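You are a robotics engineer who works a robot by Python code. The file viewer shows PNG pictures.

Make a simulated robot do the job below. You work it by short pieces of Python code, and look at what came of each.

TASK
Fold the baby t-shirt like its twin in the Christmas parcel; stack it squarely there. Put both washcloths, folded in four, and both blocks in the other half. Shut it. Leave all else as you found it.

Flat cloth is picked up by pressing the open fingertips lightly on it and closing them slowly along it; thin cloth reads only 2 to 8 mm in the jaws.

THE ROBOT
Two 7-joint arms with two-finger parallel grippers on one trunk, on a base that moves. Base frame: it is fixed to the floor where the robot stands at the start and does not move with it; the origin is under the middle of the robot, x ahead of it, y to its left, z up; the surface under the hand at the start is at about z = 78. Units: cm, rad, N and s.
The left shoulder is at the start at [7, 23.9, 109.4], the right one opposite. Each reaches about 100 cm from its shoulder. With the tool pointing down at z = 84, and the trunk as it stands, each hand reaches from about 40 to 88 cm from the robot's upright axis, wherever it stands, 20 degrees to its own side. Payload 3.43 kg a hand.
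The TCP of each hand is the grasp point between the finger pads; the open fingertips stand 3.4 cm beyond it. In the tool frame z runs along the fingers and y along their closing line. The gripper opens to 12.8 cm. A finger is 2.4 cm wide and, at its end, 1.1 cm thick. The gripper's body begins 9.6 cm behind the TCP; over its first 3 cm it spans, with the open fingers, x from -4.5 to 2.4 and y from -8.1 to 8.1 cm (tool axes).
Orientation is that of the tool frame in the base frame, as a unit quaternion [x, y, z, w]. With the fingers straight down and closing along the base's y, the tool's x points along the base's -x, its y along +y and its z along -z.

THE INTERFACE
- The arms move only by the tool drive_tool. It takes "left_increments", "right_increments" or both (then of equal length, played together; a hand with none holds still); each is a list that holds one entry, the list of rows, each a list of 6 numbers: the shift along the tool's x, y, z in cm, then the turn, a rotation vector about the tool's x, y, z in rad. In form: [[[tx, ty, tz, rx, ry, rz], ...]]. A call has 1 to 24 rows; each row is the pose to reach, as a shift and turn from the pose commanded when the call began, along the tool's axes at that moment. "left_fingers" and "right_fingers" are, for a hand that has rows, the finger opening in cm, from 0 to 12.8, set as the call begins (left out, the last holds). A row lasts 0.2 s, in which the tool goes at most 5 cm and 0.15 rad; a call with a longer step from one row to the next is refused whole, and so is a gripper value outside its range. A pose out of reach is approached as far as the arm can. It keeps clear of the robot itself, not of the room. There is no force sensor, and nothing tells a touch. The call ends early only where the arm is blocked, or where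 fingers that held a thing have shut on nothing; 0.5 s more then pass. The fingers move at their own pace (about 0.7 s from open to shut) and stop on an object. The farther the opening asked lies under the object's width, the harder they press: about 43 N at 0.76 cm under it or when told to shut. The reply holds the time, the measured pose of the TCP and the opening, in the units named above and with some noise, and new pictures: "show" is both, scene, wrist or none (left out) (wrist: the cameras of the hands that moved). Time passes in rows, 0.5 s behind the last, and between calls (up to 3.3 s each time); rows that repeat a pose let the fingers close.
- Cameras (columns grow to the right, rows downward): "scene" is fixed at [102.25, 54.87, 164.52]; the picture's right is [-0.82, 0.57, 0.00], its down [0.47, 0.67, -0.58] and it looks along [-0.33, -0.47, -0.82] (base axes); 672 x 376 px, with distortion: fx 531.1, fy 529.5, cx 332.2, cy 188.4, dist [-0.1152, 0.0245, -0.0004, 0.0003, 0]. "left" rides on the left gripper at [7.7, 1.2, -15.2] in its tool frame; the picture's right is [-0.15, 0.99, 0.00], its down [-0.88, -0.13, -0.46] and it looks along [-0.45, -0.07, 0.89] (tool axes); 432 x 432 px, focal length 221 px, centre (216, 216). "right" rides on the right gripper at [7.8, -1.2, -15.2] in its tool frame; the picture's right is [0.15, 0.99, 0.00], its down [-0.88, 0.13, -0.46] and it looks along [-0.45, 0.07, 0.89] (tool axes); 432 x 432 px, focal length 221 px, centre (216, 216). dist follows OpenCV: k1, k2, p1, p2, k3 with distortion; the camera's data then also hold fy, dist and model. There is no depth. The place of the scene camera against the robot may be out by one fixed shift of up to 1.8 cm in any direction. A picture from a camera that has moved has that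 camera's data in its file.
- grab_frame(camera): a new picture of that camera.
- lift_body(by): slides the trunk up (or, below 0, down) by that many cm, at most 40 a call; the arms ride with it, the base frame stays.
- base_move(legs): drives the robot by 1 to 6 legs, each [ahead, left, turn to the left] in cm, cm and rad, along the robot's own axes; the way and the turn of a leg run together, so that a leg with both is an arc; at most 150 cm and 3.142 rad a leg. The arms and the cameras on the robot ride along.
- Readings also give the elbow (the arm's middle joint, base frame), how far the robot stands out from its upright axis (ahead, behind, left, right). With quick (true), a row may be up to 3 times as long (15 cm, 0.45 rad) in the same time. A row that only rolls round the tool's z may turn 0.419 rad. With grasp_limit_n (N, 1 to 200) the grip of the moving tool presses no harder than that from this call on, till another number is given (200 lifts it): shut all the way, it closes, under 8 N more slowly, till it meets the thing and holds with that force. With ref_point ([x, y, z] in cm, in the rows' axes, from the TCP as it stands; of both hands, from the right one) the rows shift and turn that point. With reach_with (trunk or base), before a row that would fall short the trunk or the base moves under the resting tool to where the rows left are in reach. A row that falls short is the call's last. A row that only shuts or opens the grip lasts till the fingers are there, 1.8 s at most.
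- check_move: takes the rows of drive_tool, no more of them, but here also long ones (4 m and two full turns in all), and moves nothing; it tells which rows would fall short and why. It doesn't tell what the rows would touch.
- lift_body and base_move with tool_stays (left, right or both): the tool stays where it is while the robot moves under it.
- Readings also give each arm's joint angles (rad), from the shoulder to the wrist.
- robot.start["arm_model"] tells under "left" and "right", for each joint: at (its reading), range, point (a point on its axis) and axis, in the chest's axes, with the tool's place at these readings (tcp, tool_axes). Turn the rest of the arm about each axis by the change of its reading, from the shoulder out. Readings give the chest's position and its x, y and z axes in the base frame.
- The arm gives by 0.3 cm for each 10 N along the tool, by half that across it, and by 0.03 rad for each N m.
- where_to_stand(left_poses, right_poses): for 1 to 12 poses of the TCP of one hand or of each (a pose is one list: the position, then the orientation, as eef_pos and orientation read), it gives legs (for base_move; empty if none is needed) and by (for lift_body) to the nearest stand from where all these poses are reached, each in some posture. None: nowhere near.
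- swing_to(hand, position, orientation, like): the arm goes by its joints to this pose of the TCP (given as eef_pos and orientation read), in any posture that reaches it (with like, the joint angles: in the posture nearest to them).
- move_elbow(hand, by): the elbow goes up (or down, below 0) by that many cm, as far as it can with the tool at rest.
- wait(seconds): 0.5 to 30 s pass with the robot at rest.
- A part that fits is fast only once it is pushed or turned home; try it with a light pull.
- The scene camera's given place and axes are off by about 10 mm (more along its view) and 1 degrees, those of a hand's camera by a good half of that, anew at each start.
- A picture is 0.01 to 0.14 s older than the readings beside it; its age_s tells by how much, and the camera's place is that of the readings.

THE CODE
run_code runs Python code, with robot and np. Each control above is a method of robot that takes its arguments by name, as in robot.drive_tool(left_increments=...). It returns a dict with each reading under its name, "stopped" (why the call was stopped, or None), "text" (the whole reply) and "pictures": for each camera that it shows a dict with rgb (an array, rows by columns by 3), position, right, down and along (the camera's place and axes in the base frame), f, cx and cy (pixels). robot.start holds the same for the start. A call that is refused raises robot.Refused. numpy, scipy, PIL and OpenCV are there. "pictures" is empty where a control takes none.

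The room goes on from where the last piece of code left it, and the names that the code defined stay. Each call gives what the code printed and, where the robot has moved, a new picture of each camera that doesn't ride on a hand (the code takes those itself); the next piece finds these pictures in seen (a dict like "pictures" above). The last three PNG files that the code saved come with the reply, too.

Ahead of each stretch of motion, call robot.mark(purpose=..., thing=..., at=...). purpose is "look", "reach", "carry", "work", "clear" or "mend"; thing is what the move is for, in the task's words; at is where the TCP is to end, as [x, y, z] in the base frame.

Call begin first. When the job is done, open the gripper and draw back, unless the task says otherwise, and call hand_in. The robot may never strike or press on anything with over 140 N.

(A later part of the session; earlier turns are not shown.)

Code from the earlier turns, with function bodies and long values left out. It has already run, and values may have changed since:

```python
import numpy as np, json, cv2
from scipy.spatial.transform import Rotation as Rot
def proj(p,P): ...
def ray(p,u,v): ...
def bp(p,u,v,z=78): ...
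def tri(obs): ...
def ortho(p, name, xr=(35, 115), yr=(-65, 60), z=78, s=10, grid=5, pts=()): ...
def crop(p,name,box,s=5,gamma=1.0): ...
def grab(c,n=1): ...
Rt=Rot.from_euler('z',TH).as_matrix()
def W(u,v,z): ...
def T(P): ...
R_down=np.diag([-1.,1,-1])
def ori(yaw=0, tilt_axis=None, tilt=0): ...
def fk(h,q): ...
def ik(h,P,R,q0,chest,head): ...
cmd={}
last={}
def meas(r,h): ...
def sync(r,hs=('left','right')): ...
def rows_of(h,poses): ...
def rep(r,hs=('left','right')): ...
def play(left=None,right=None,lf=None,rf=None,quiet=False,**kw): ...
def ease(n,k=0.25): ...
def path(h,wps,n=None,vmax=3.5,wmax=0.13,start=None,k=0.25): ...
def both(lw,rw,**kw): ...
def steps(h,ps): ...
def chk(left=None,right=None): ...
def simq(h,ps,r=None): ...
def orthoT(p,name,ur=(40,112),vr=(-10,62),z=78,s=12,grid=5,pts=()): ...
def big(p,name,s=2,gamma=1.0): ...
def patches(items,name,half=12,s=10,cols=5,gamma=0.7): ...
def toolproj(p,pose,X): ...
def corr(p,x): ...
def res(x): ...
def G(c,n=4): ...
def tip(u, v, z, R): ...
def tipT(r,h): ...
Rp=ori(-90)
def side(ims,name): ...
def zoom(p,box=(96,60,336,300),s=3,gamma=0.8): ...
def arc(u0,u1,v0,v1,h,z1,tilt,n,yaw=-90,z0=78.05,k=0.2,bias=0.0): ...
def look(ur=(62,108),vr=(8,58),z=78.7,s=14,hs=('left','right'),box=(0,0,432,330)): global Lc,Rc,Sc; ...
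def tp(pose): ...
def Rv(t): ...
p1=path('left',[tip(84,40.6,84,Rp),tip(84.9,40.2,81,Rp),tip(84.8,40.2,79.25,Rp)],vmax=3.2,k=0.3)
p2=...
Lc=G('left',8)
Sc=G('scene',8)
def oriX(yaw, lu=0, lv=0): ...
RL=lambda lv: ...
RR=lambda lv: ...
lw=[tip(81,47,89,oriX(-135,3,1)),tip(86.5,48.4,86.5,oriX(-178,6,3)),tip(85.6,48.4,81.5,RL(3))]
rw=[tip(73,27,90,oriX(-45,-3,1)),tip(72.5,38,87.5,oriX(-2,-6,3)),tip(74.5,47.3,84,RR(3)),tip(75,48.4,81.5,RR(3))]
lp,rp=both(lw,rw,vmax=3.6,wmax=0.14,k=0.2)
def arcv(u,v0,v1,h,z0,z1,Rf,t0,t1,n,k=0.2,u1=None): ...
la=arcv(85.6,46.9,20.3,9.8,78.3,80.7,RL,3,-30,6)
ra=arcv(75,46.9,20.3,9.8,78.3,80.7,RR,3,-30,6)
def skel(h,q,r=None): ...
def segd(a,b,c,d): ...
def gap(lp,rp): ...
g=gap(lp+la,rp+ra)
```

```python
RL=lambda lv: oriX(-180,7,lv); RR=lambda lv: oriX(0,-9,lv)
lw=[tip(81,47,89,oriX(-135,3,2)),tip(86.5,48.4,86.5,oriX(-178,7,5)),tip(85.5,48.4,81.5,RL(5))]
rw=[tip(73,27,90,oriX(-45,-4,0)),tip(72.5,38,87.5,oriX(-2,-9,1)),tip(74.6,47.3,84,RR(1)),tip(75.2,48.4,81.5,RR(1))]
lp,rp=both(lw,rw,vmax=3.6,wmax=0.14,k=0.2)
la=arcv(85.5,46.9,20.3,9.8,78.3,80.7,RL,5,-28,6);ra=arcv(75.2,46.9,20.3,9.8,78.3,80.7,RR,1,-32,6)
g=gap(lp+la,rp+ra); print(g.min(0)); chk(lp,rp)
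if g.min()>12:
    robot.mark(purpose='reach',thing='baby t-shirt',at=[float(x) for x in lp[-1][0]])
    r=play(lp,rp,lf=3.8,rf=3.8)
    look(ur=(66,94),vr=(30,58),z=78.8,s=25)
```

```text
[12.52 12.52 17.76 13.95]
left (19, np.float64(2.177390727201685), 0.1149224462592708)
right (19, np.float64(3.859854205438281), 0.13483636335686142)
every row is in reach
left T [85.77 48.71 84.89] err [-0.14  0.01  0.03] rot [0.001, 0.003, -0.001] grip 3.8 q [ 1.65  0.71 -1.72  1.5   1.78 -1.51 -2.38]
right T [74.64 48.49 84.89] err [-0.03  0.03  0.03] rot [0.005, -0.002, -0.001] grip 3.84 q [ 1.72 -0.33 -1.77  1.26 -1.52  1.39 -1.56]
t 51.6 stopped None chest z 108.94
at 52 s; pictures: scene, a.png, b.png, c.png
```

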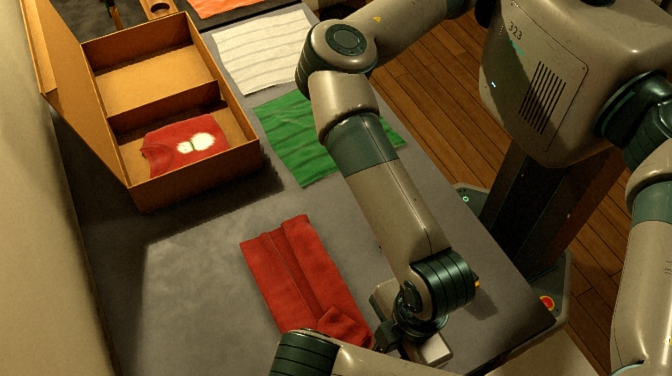

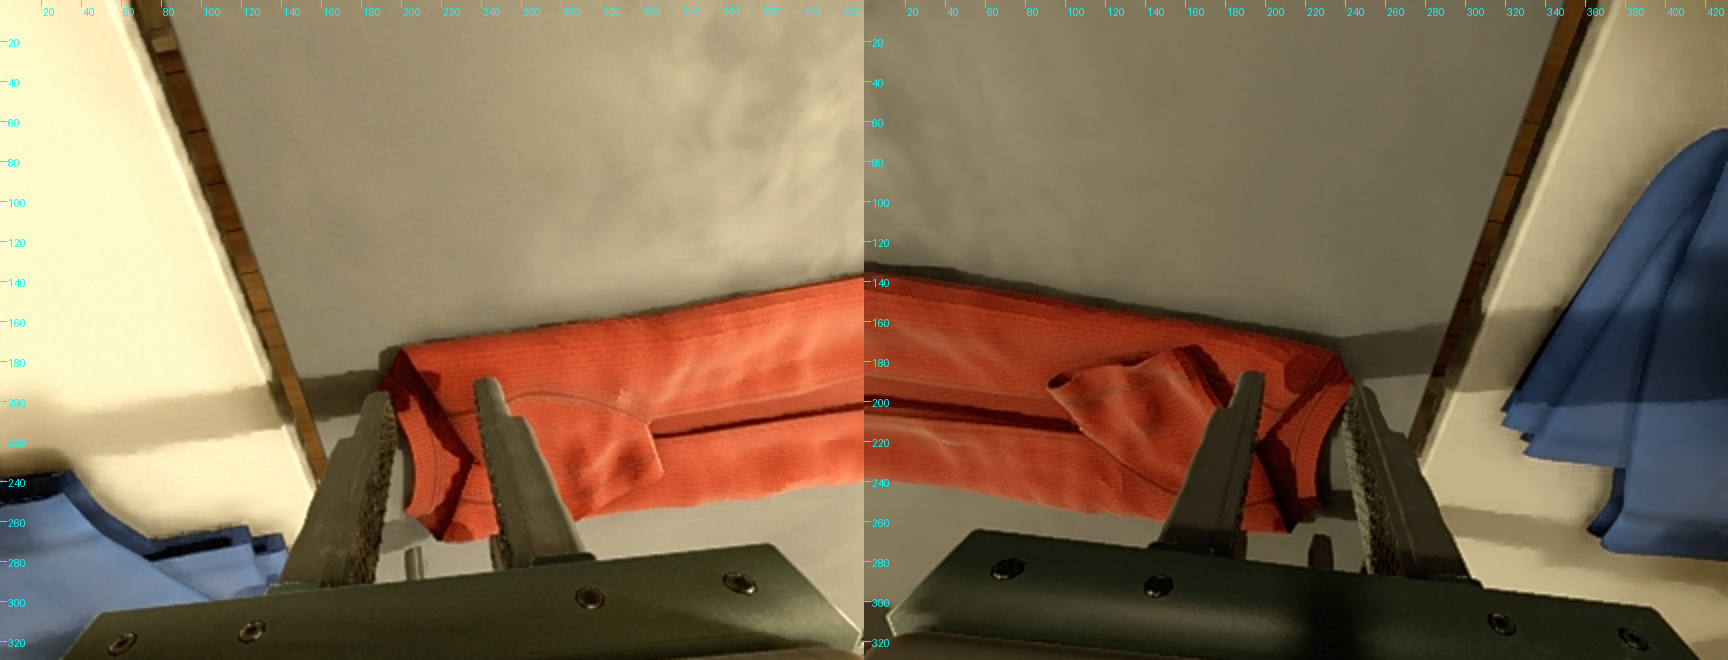

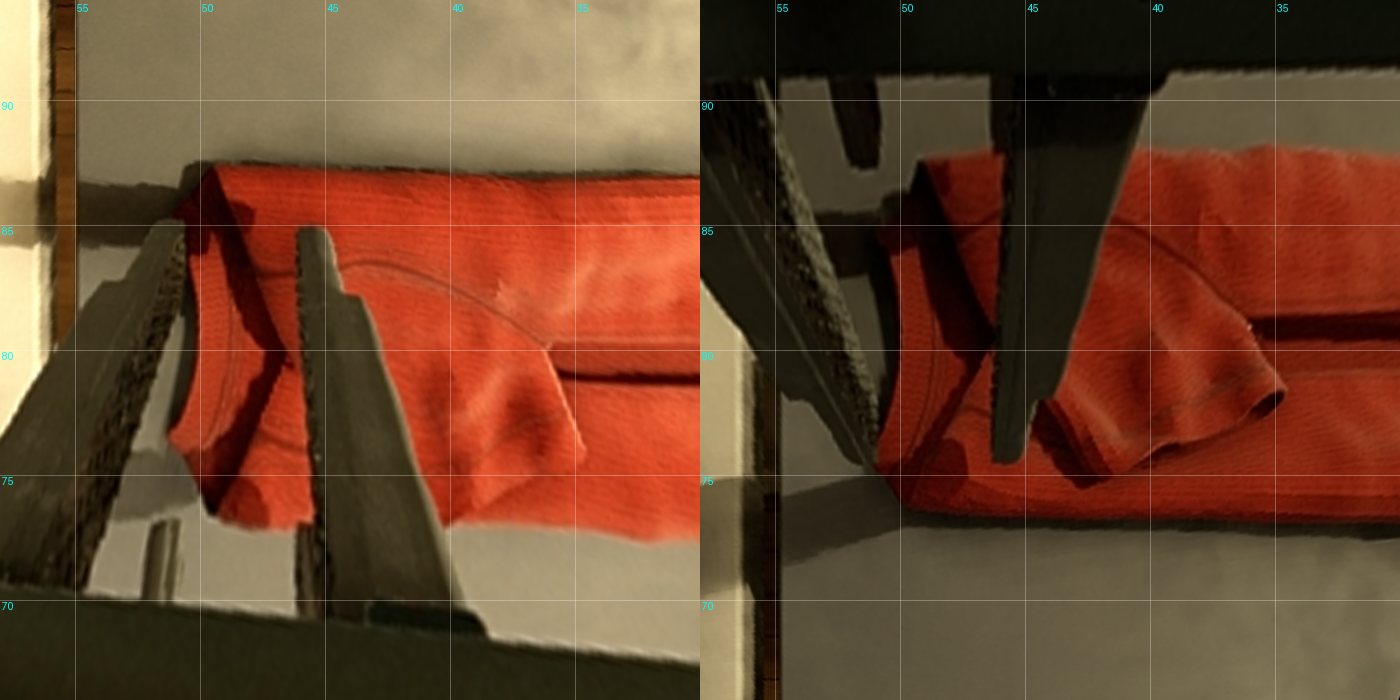

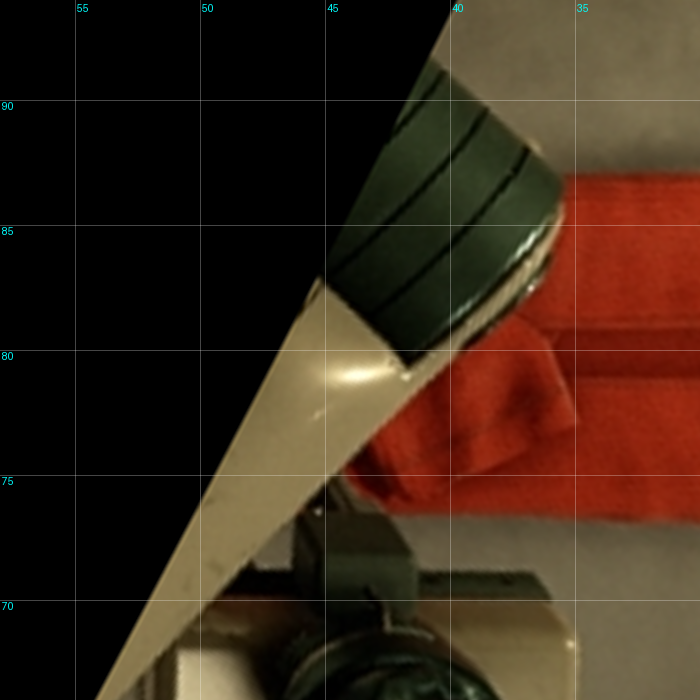

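```python
lp,rp=both([tip(85.6,47.7,80,RL(4)),tip(85.6,47.7,78.28,RL(4))],[tip(75.3,47.7,80,RR(2)),tip(75.3,47.7,78.28,RR(2))],n=4,k=0.35)
r=play(lp,rp)
La=G('left');Ra=G('right')
robot.mark(purpose='work',thing='baby t-shirt',at=[float(x) for x in W(80,46.3,81.7)])
lp,rp=both([tip(85.6,46.3,78.3,RL(4))],[tip(75.3,46.3,78.3,RR(2))],n=7,k=0.1)
r=play(lp+lp[-1:]*2,rp+rp[-1:]*2,lf=0,rf=0,grasp_limit_n=7)
Lc=G('left');Rc=G('right');side([zoom(La),zoom(Ra)],'a.png');side([zoom(Lc),zoom(Rc)],'b.png')
```

```text
left T [85.92 47.95 81.8 ] err [-0.1   0.01  0.15] rot [0.002, 0.0, -0.0] grip 3.8 q [ 1.61  0.69 -1.73  1.49  1.74 -1.48 -2.36]
right T [74.73 47.84 81.91] err [-0.04  0.03  0.27] rot [-0.003, -0.002, -0.003] grip 3.83 q [ 1.68 -0.34 -1.81  1.25 -1.55  1.38 -1.55]
t 52.9 stopped None chest z 108.95
left T [85.83 46.51 81.86] err [-0.18 -0.03  0.19] rot [-0.004, -0.0, 0.0] grip 0.28 q [ 1.6   0.67 -1.72  1.5   1.74 -1.48 -2.33]
right T [74.73 46.4  81.91] err [-0.04 -0.01  0.25] rot [-0.004, 0.0, 0.003] grip 0.4 q [ 1.68 -0.3  -1.81  1.3  -1.55  1.37 -1.54]
t 55.3 stopped None chest z 108.94
at 56 s; pictures: scene, a.png, b.png
```

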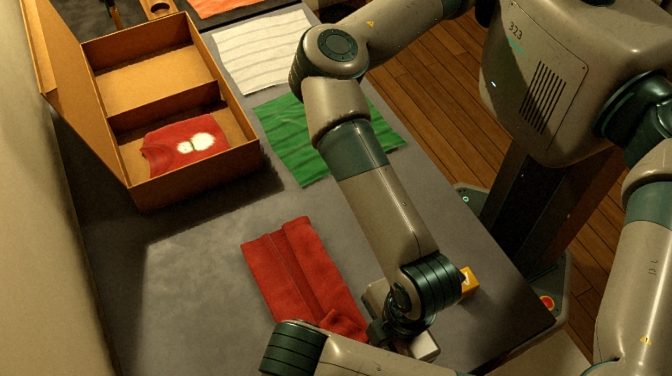

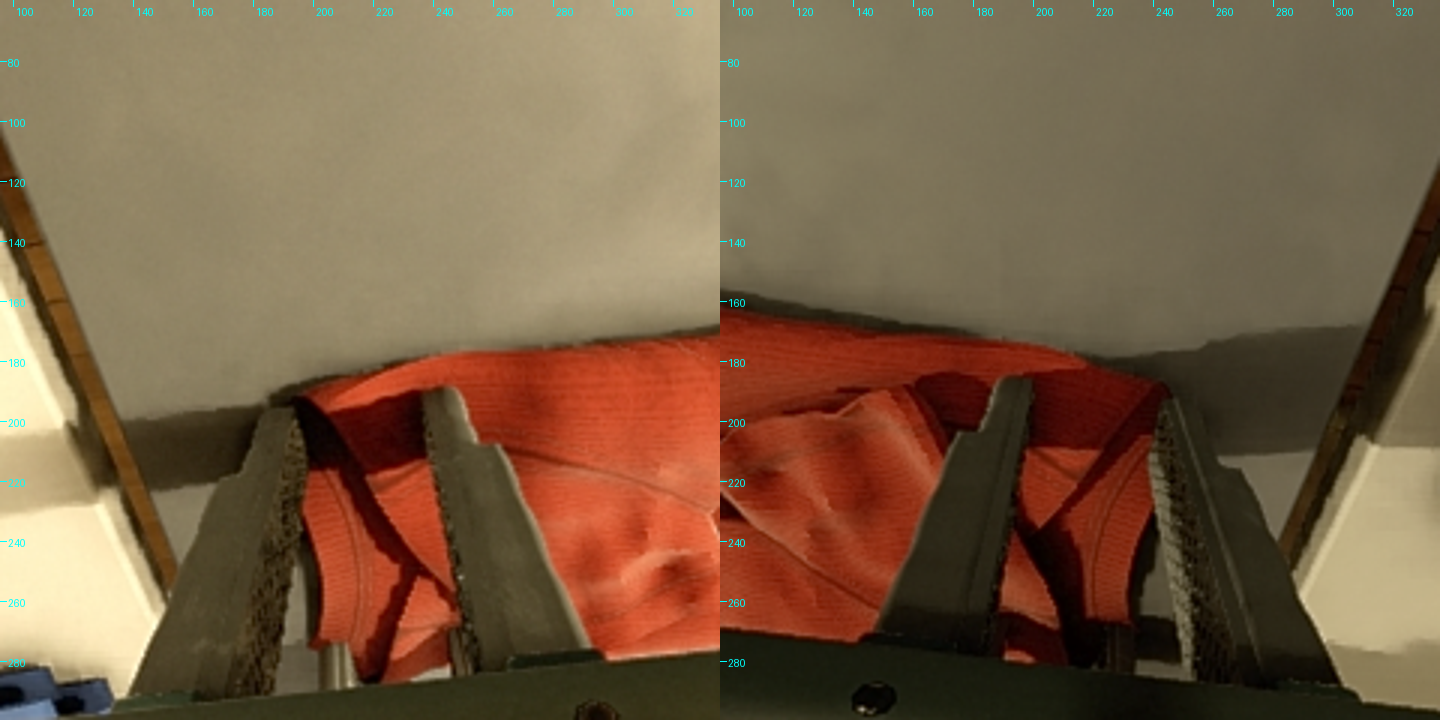

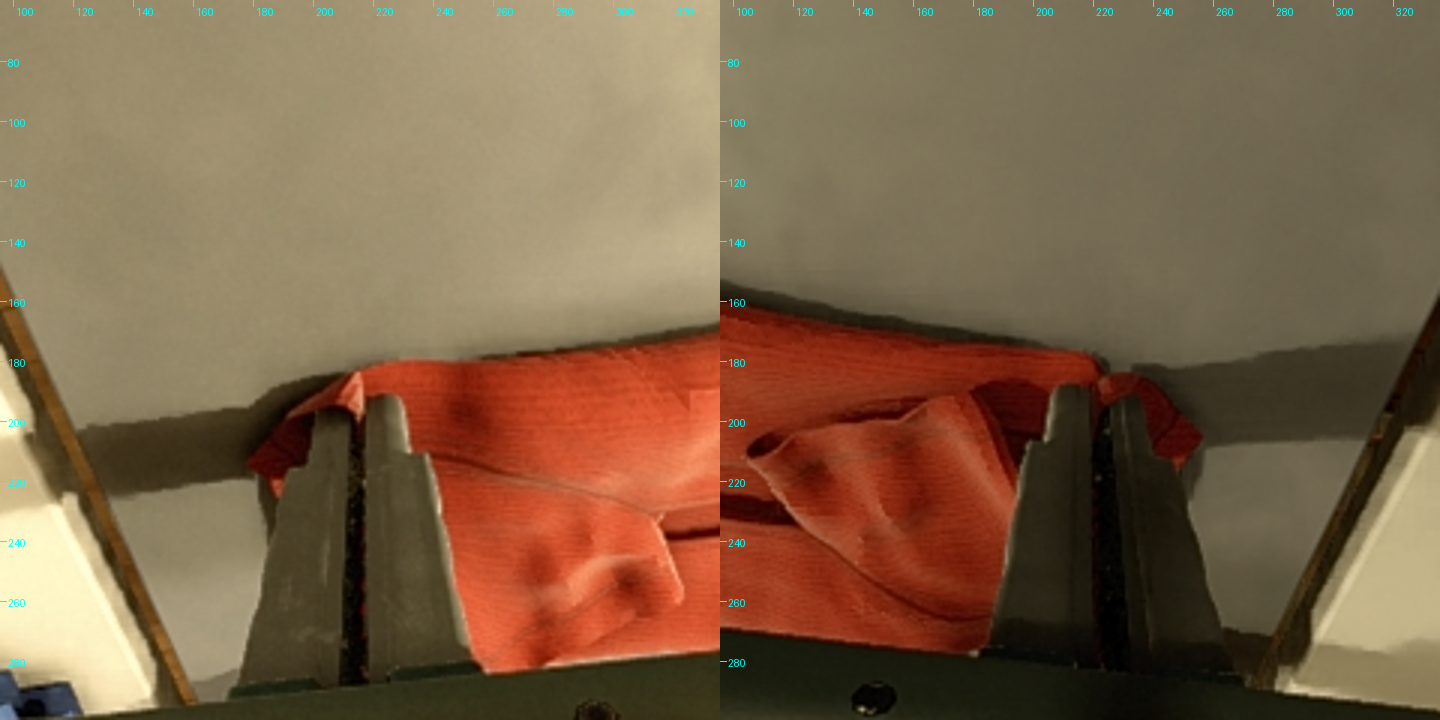

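```python
Sc=G('scene'); print('hem',[T(bp(Sc,*q,78.6)) for q in [(241,244.5),(306,215.5)]])
n=15
lp=[cmd['left']]+arcv(85.6,46.3,20.5,9.8,78.3,80.8,RL,4,-28,n)
rp=[cmd['right']]+arcv(75.3,46.3,20.5,9.8,78.3,80.8,RR,2,-30,n,u1=75.1)
chk(lp,rp)
robot.mark(purpose='work',thing='baby t-shirt',at=[float(x) for x in W(80.3,19,83.7)])
r=play(lp,rp,lf=0,rf=0,grasp_limit_n=25)
look(ur=(66,94),vr=(10,42),z=79.3,s=25)
```

```text
hem [array([86.51, 16.41, 78.6 ]), array([73.05, 16.1 , 78.6 ])]
left (16, np.float64(3.121200744002127), 0.04654211338651562)
right (16, np.float64(3.1182894701508697), 0.04654211338651556)
every row is in reach
left T [86.   18.84 83.8 ] err [-0.01 -0.07  0.02] rot [0.001, 0.004, -0.002] grip 0.24 q [ 1.65 -0.2  -1.9   0.88  1.72 -1.84 -2.08]
right T [74.57 18.78 83.71] err [-0.   -0.04  0.  ] rot [0.001, -0.005, -0.003] grip 0.28 q [ 1.55  0.67 -1.69  2.12 -1.79  0.93 -1.59]
t 60.1 stopped None chest z 109.11
at 60 s; pictures: scene, a.png, b.png, c.png
```

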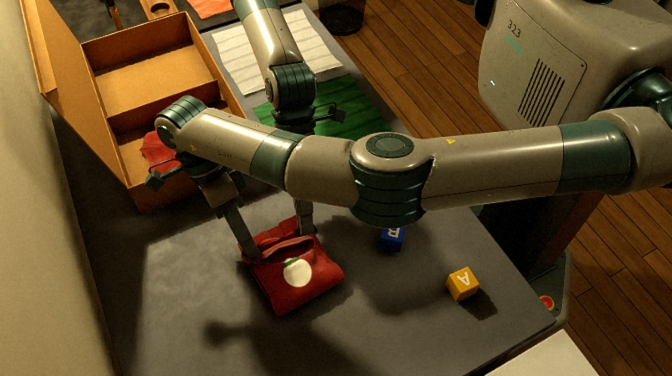

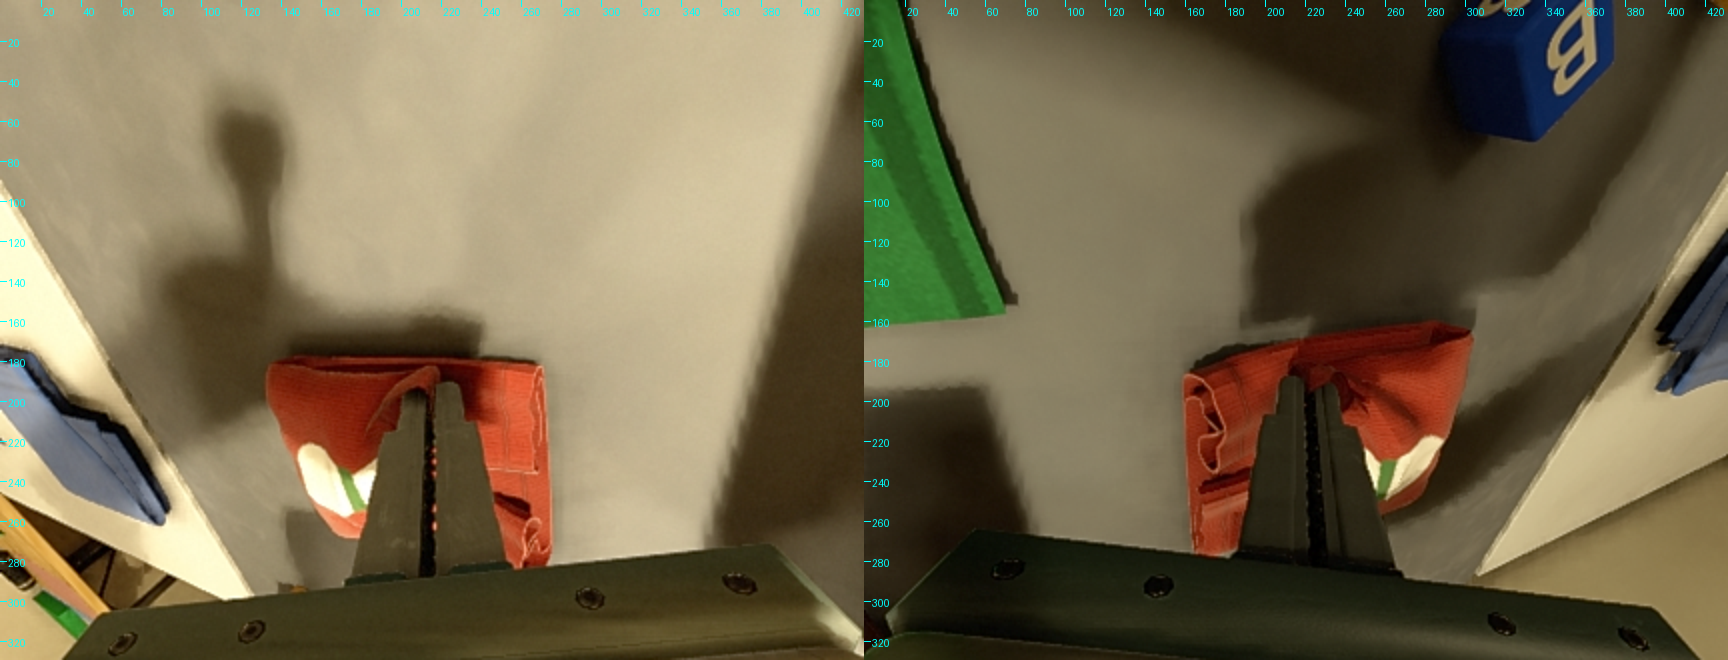

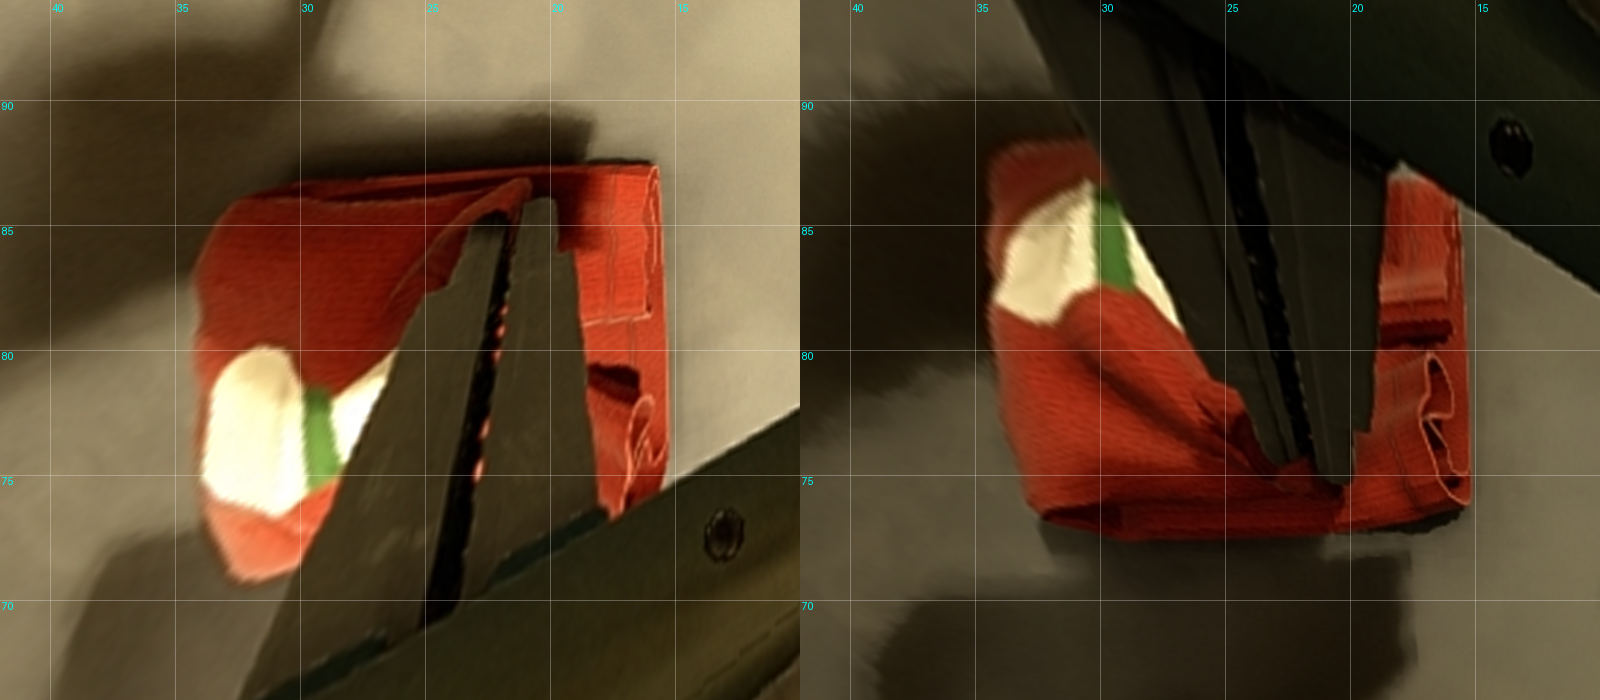

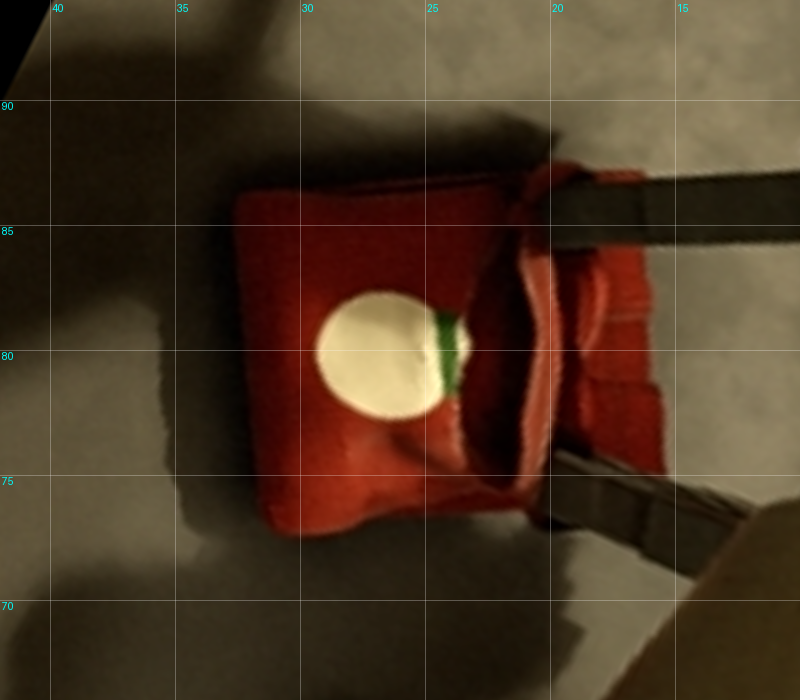

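```python
Lc=G('left',8);Sc=G('scene',12);Rc=G('right',8)
side([zoom(Sc,(230,205,355,325),7,0.55)],'a.png'); side([zoom(Lc,(120,165,290,295),5,0.6),zoom(Rc,(145,150,315,290),5,0.6)],'b.png')
X,e=tri([(Lc,174,243),(Rc,260,238),(Sc,291,262.5)]);print(T(X),e)
```

```text
[80.43 25.9  82.37] [array([ 0.5, -0.2]), array([0.1, 0.8]), array([0.5, 0.1])]
at 60 s; pictures: a.png, b.png
```

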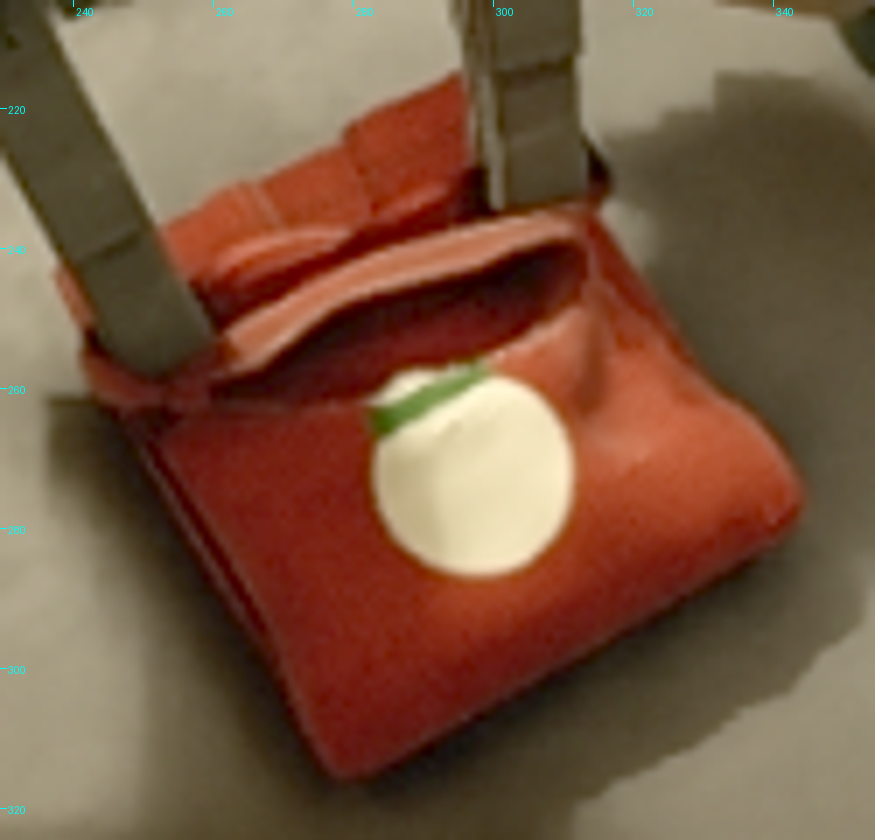

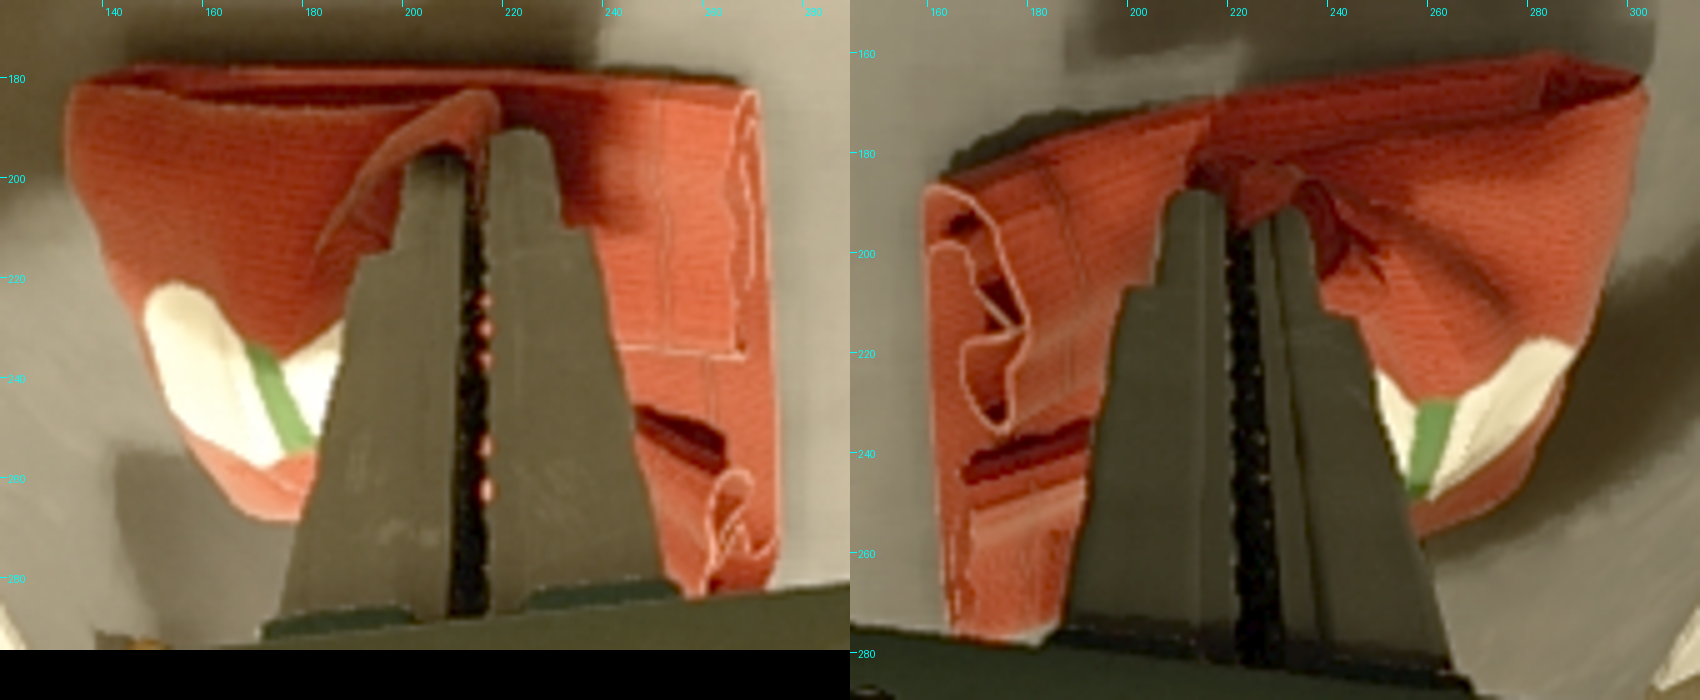

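```python
robot.mark(purpose='clear',thing='baby t-shirt',at=[float(x) for x in W(80,14,92)])
lw=[tip(85.6,20.0,80.4,RL(-14)),tip(85.6,17.5,79.9,RL(-2)),tip(85.6,13.5,79.7,RL(0)),tip(86,12,83,RL(0)),tip(88,20,90,RL(0))]
rw=[tip(75.1,20.0,80.4,RR(-16)),tip(75.1,17.5,79.9,RR(-3)),tip(75.1,13.5,79.7,RR(0)),tip(74.5,11.5,83,RR(0)),tip(71,12,90,RR(0))]
l1,r1=both(lw[:3],rw[:3],n=9,k=0.12)
l2=path('left',lw[3:],n=7,start=l1[-1],k=0.25); r2=path('right',rw[3:],n=7,start=r1[-1],k=0.25)
lp=[cmd['left']]+l1+l2;rp=[cmd['right']]+r1+r2
chk(lp,rp);print(gap(lp,rp).min(0))
r=play(lp,rp,lf=2.2,rf=2.2)
look(ur=(66,94),vr=(8,40),z=79.8,s=25)
```

```text
left (17, np.float64(3.2100364883990022), 0.0755265013610121)
right (17, np.float64(2.249711054280907), 0.07745804364420056)
every row is in reach
[15.05 14.5  17.87 14.12]
left T [88.32 19.9  93.34] err [-0.09 -0.1  -0.03] rot [0.003, -0.004, -0.004] grip 2.24 q [ 1.74  0.09 -1.65  1.11  1.84 -1.65 -2.13]
right T [70.42 11.92 93.33] err [-0.05 -0.08 -0.03] rot [0.002, -0.001, -0.0] grip 2.18 q [ 1.91  0.56 -1.74  2.19 -1.49  1.42 -1.53]
t 64.4 stopped None chest z 109.18
at 64 s; pictures: scene, a.png, b.png, c.png
```

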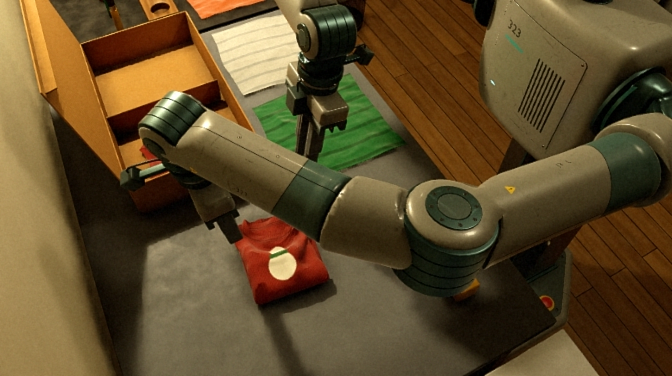

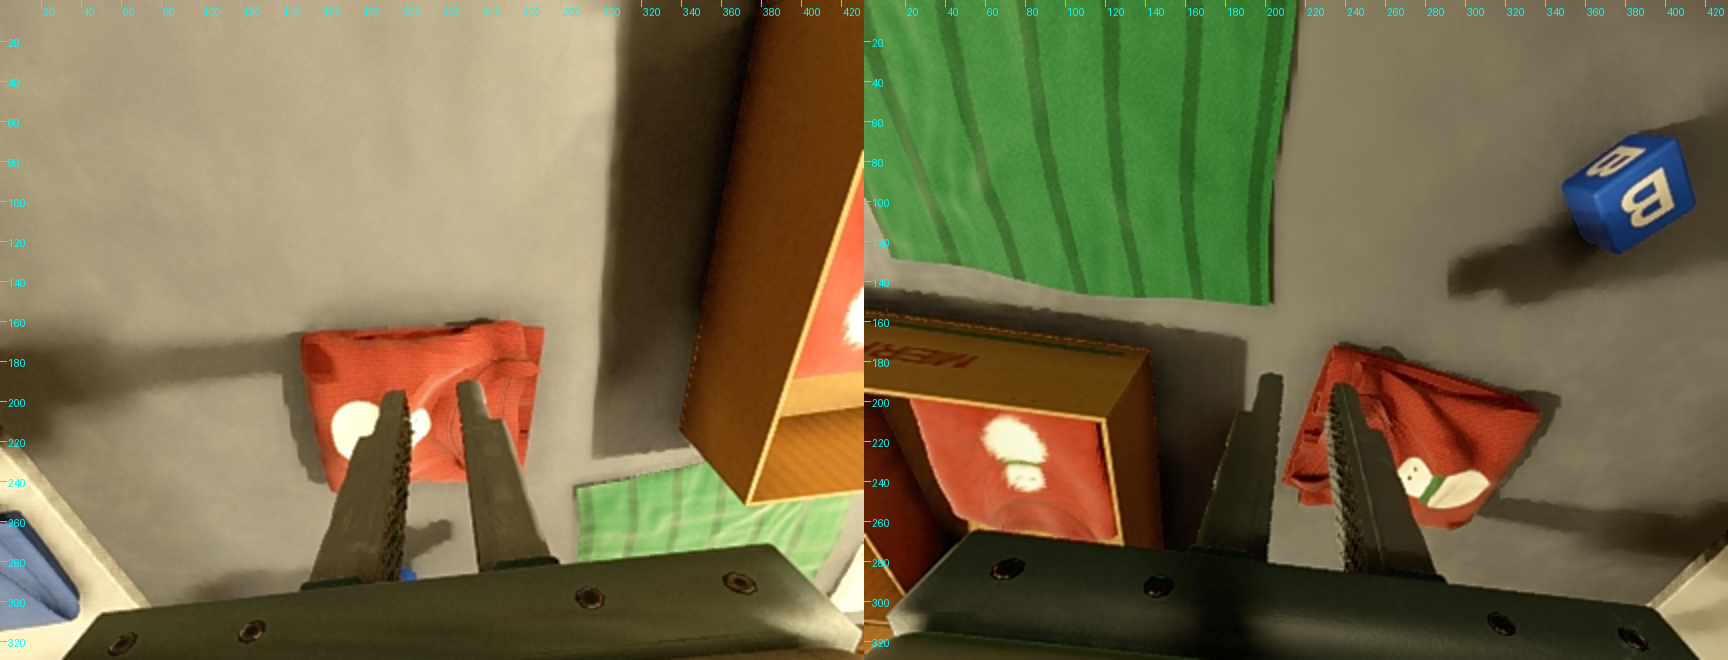

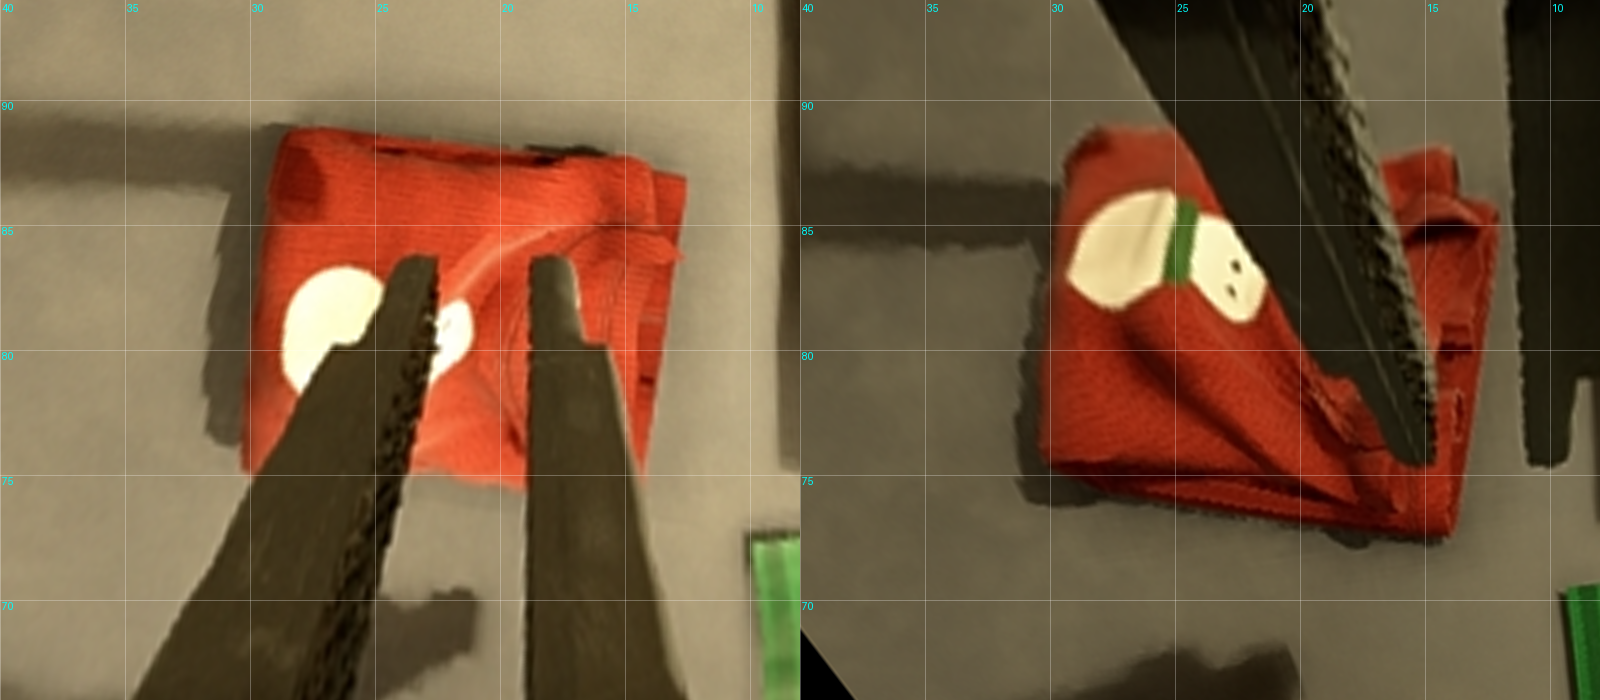

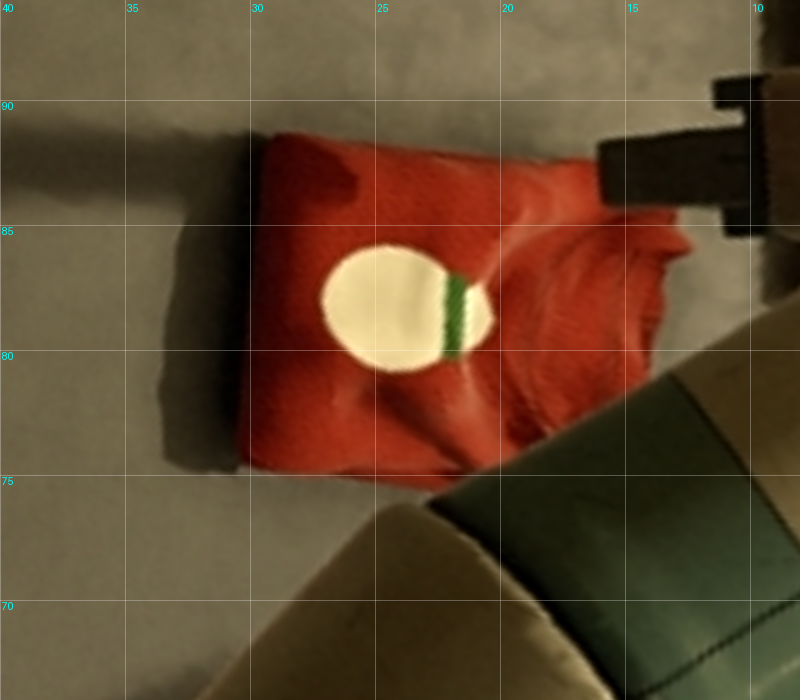

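```python
Lc=G('left',8);Sc=G('scene',12);Rc=G('right',8)
side([zoom(Sc,(220,200,345,315),7,0.55)],'a.png'); side([zoom(Lc,(140,150,285,260),6,0.6),zoom(Rc,(200,160,345,275),6,0.6)],'b.png')
X,e=tri([(Rc,284,244),(Sc,278.5,255)]);print(T(X),e)
```

```text
[81.87 23.52 82.46] [array([ 0.3, -0.2]), array([-0.3, -0.1])]
at 64 s; pictures: a.png, b.png
```

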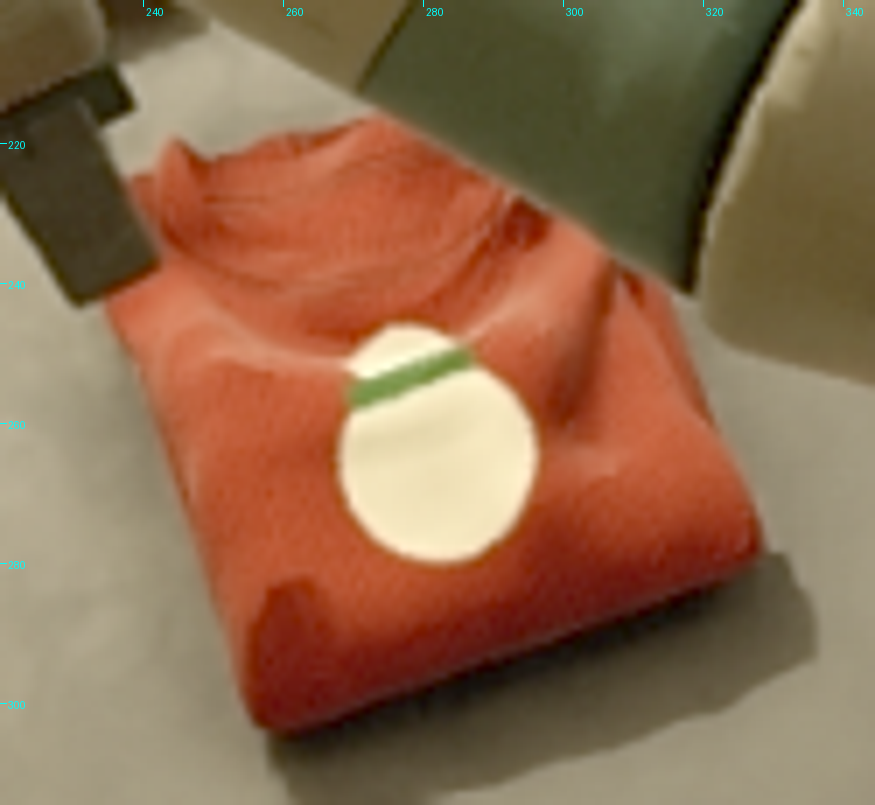

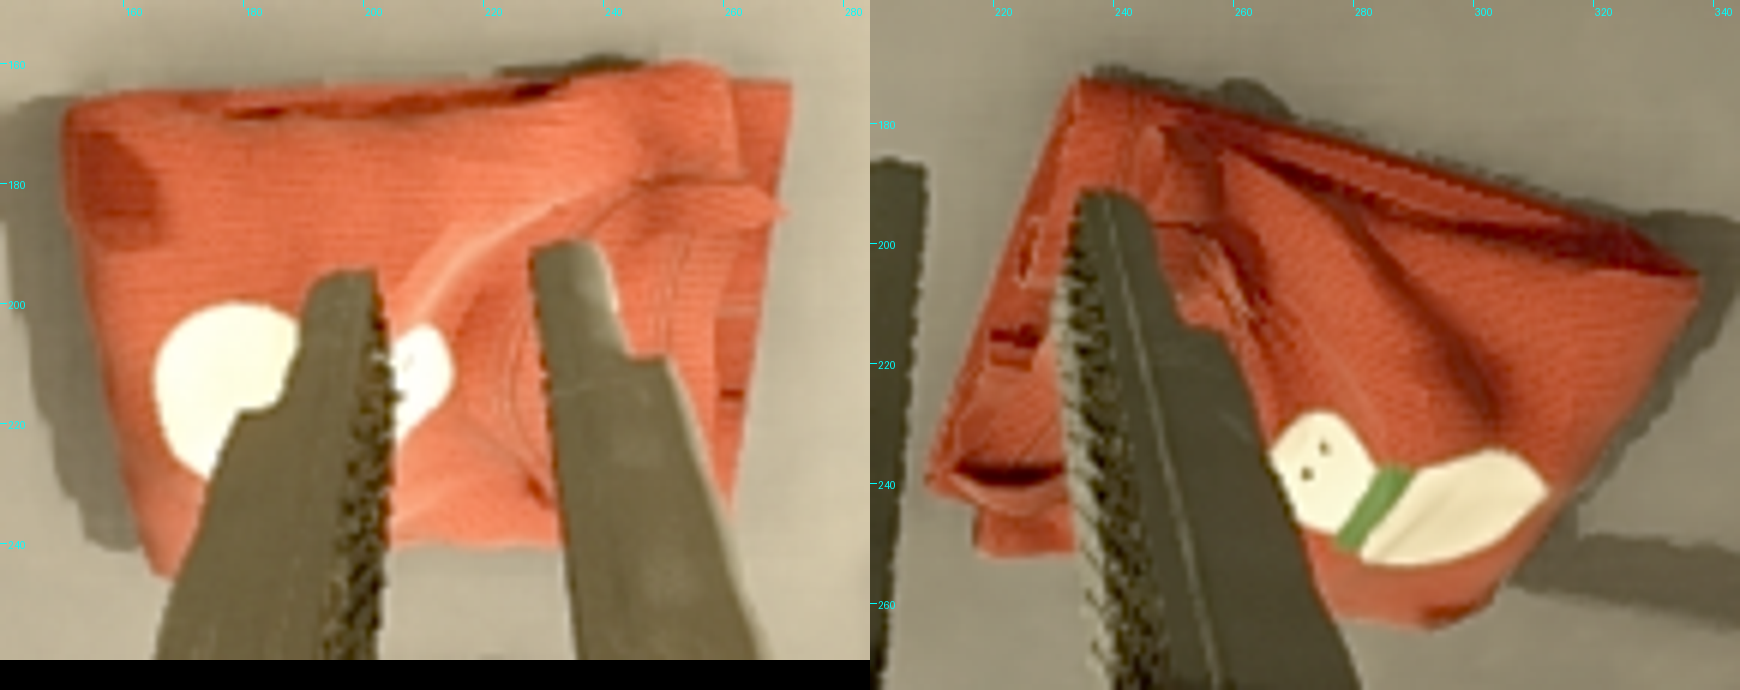

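```python
R180=ori(-180)
robot.mark(purpose='work',thing='baby t-shirt',at=[float(x) for x in W(81.8,24,82.4)])
p1=path('left',[tip(83,24,85,oriX(-180,2,0)),tip(81.8,24,82.6,R180),tip(81.6,24,79.1,R180)],vmax=2.4,k=0.35)
p2=path('left',[tip(81.6,24.3,82,R180),tip(82,30,88,R180)],vmax=3,start=p1[-1],k=0.35)
r=play(p1+p1[-1:]+p2,lf=2.2)
Lc=G('left',8);Sc=G('scene',12);Rc=G('right',8)
side([zoom(Sc,(220,200,345,315),7,0.55)],'a.png'); side([zoom(Lc,(180,130,360,270),5,0.6),zoom(Rc,(200,160,345,275),6,0.6)],'b.png')
```

```text
left T [81.97 29.99 91.4 ] err [-0.03 -0.01  0.  ] rot [-0.002, 0.002, -0.002] grip 2.24 q [ 1.75  0.42 -1.68  1.67  1.73 -1.52 -1.9 ]
t 68.2 stopped None chest z 109.16
at 68 s; pictures: scene, a.png, b.png
```

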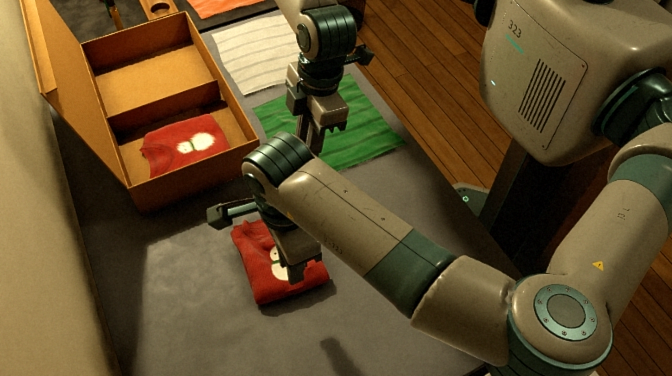

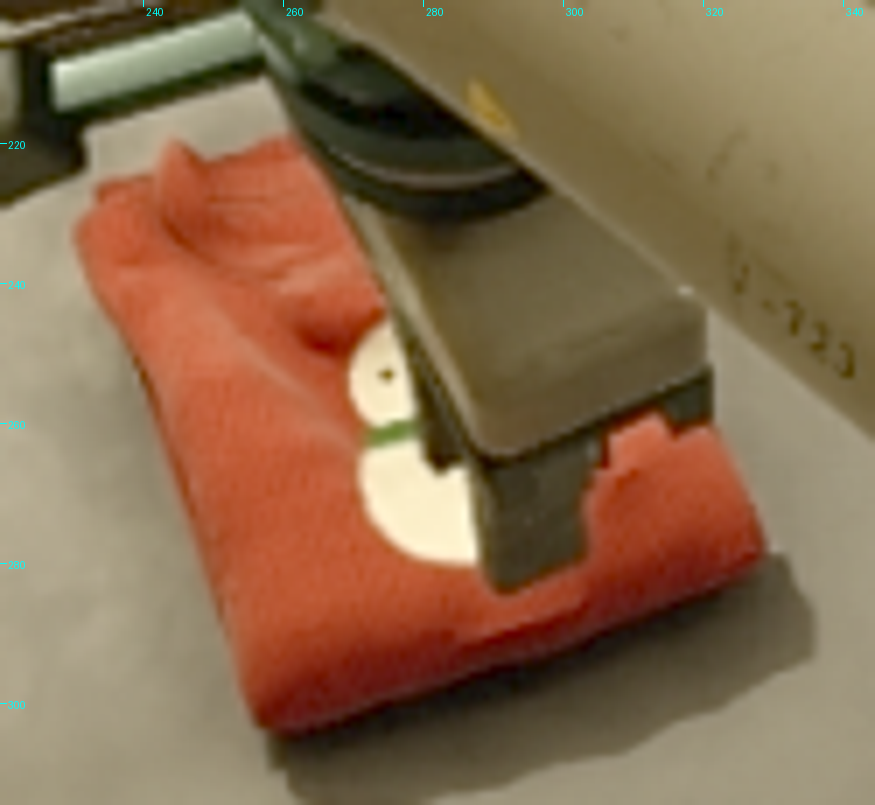

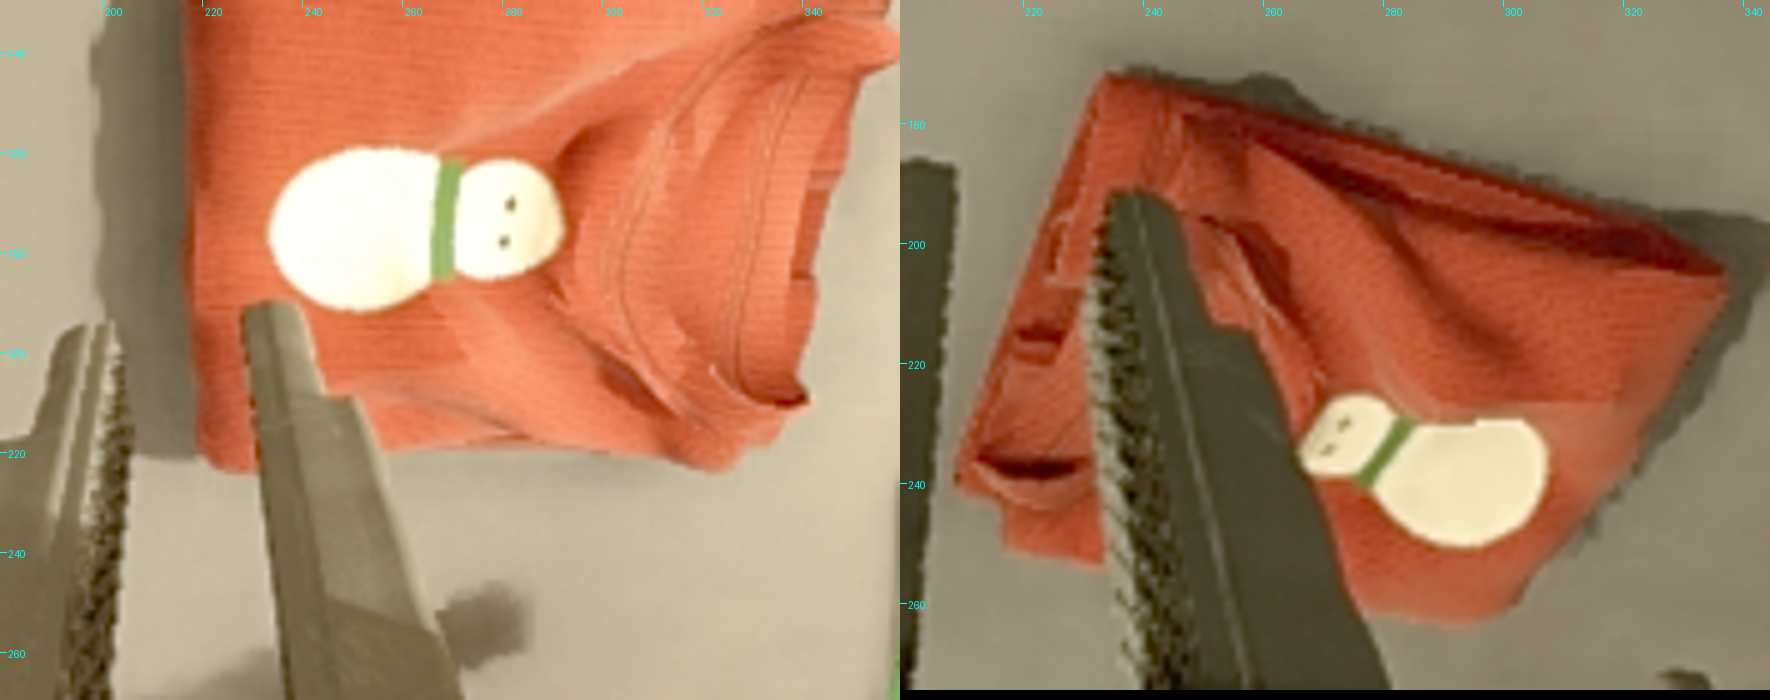

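```python
for n,o in [('scarf',[(Lc,268.5,173),(Rc,280.5,234.5)]),('eye1',[(Lc,281.3,170),(Rc,270.5,234),(Sc,274.8,252.8)]),('eye2',[(Lc,280,177.5),(Rc,273,229.7)])]:
    X,e=tri(o);print(n,T(X),e)
def mask_white(p):
    a=p['rgb'].astype(int); return (a[...,2]>130)&(a[...,0]>190)
# snowman belly outline: height at which the two views agree best
for z in (80,80.5,81,81.5,82):
    A=np.array(orthoT(Lc,None,ur=(76,88),vr=(24.5,30),z=z,s=20,grid=0)).astype(int);B=np.array(orthoT(Rc,None,ur=(76,88),vr=(24.5,30),z=z,s=20,grid=0)).astype(int)
    a=A[...,2]>150;b=B[...,2]>110; print(z,round((a&b).sum()/(a|b).sum(),2))
side([orthoT(c,None,ur=(68,94),vr=(9,35),z=80,s=22,grid=2) for c in (Lc,Rc,Sc)],'a.png')
big(Lc,'b.png')
```

```text
scarf [81.75 23.49 80.4 ] [array([ 0.7, -0.5]), array([ 0.6, -0.2])]
eye1 [81.91 21.87 80.44] [array([ 1.2, -0.5]), array([ 0.6, -0.1]), array([0.2, 0.3])]
eye2 [80.98 22.06 80.38] [array([ 0.9, -0.7]), array([ 0.8, -0.3])]
80 0.44
80.5 0.62
81 0.82
81.5 0.76
82 0.52
at 68 s; pictures: a.png, b.png
```

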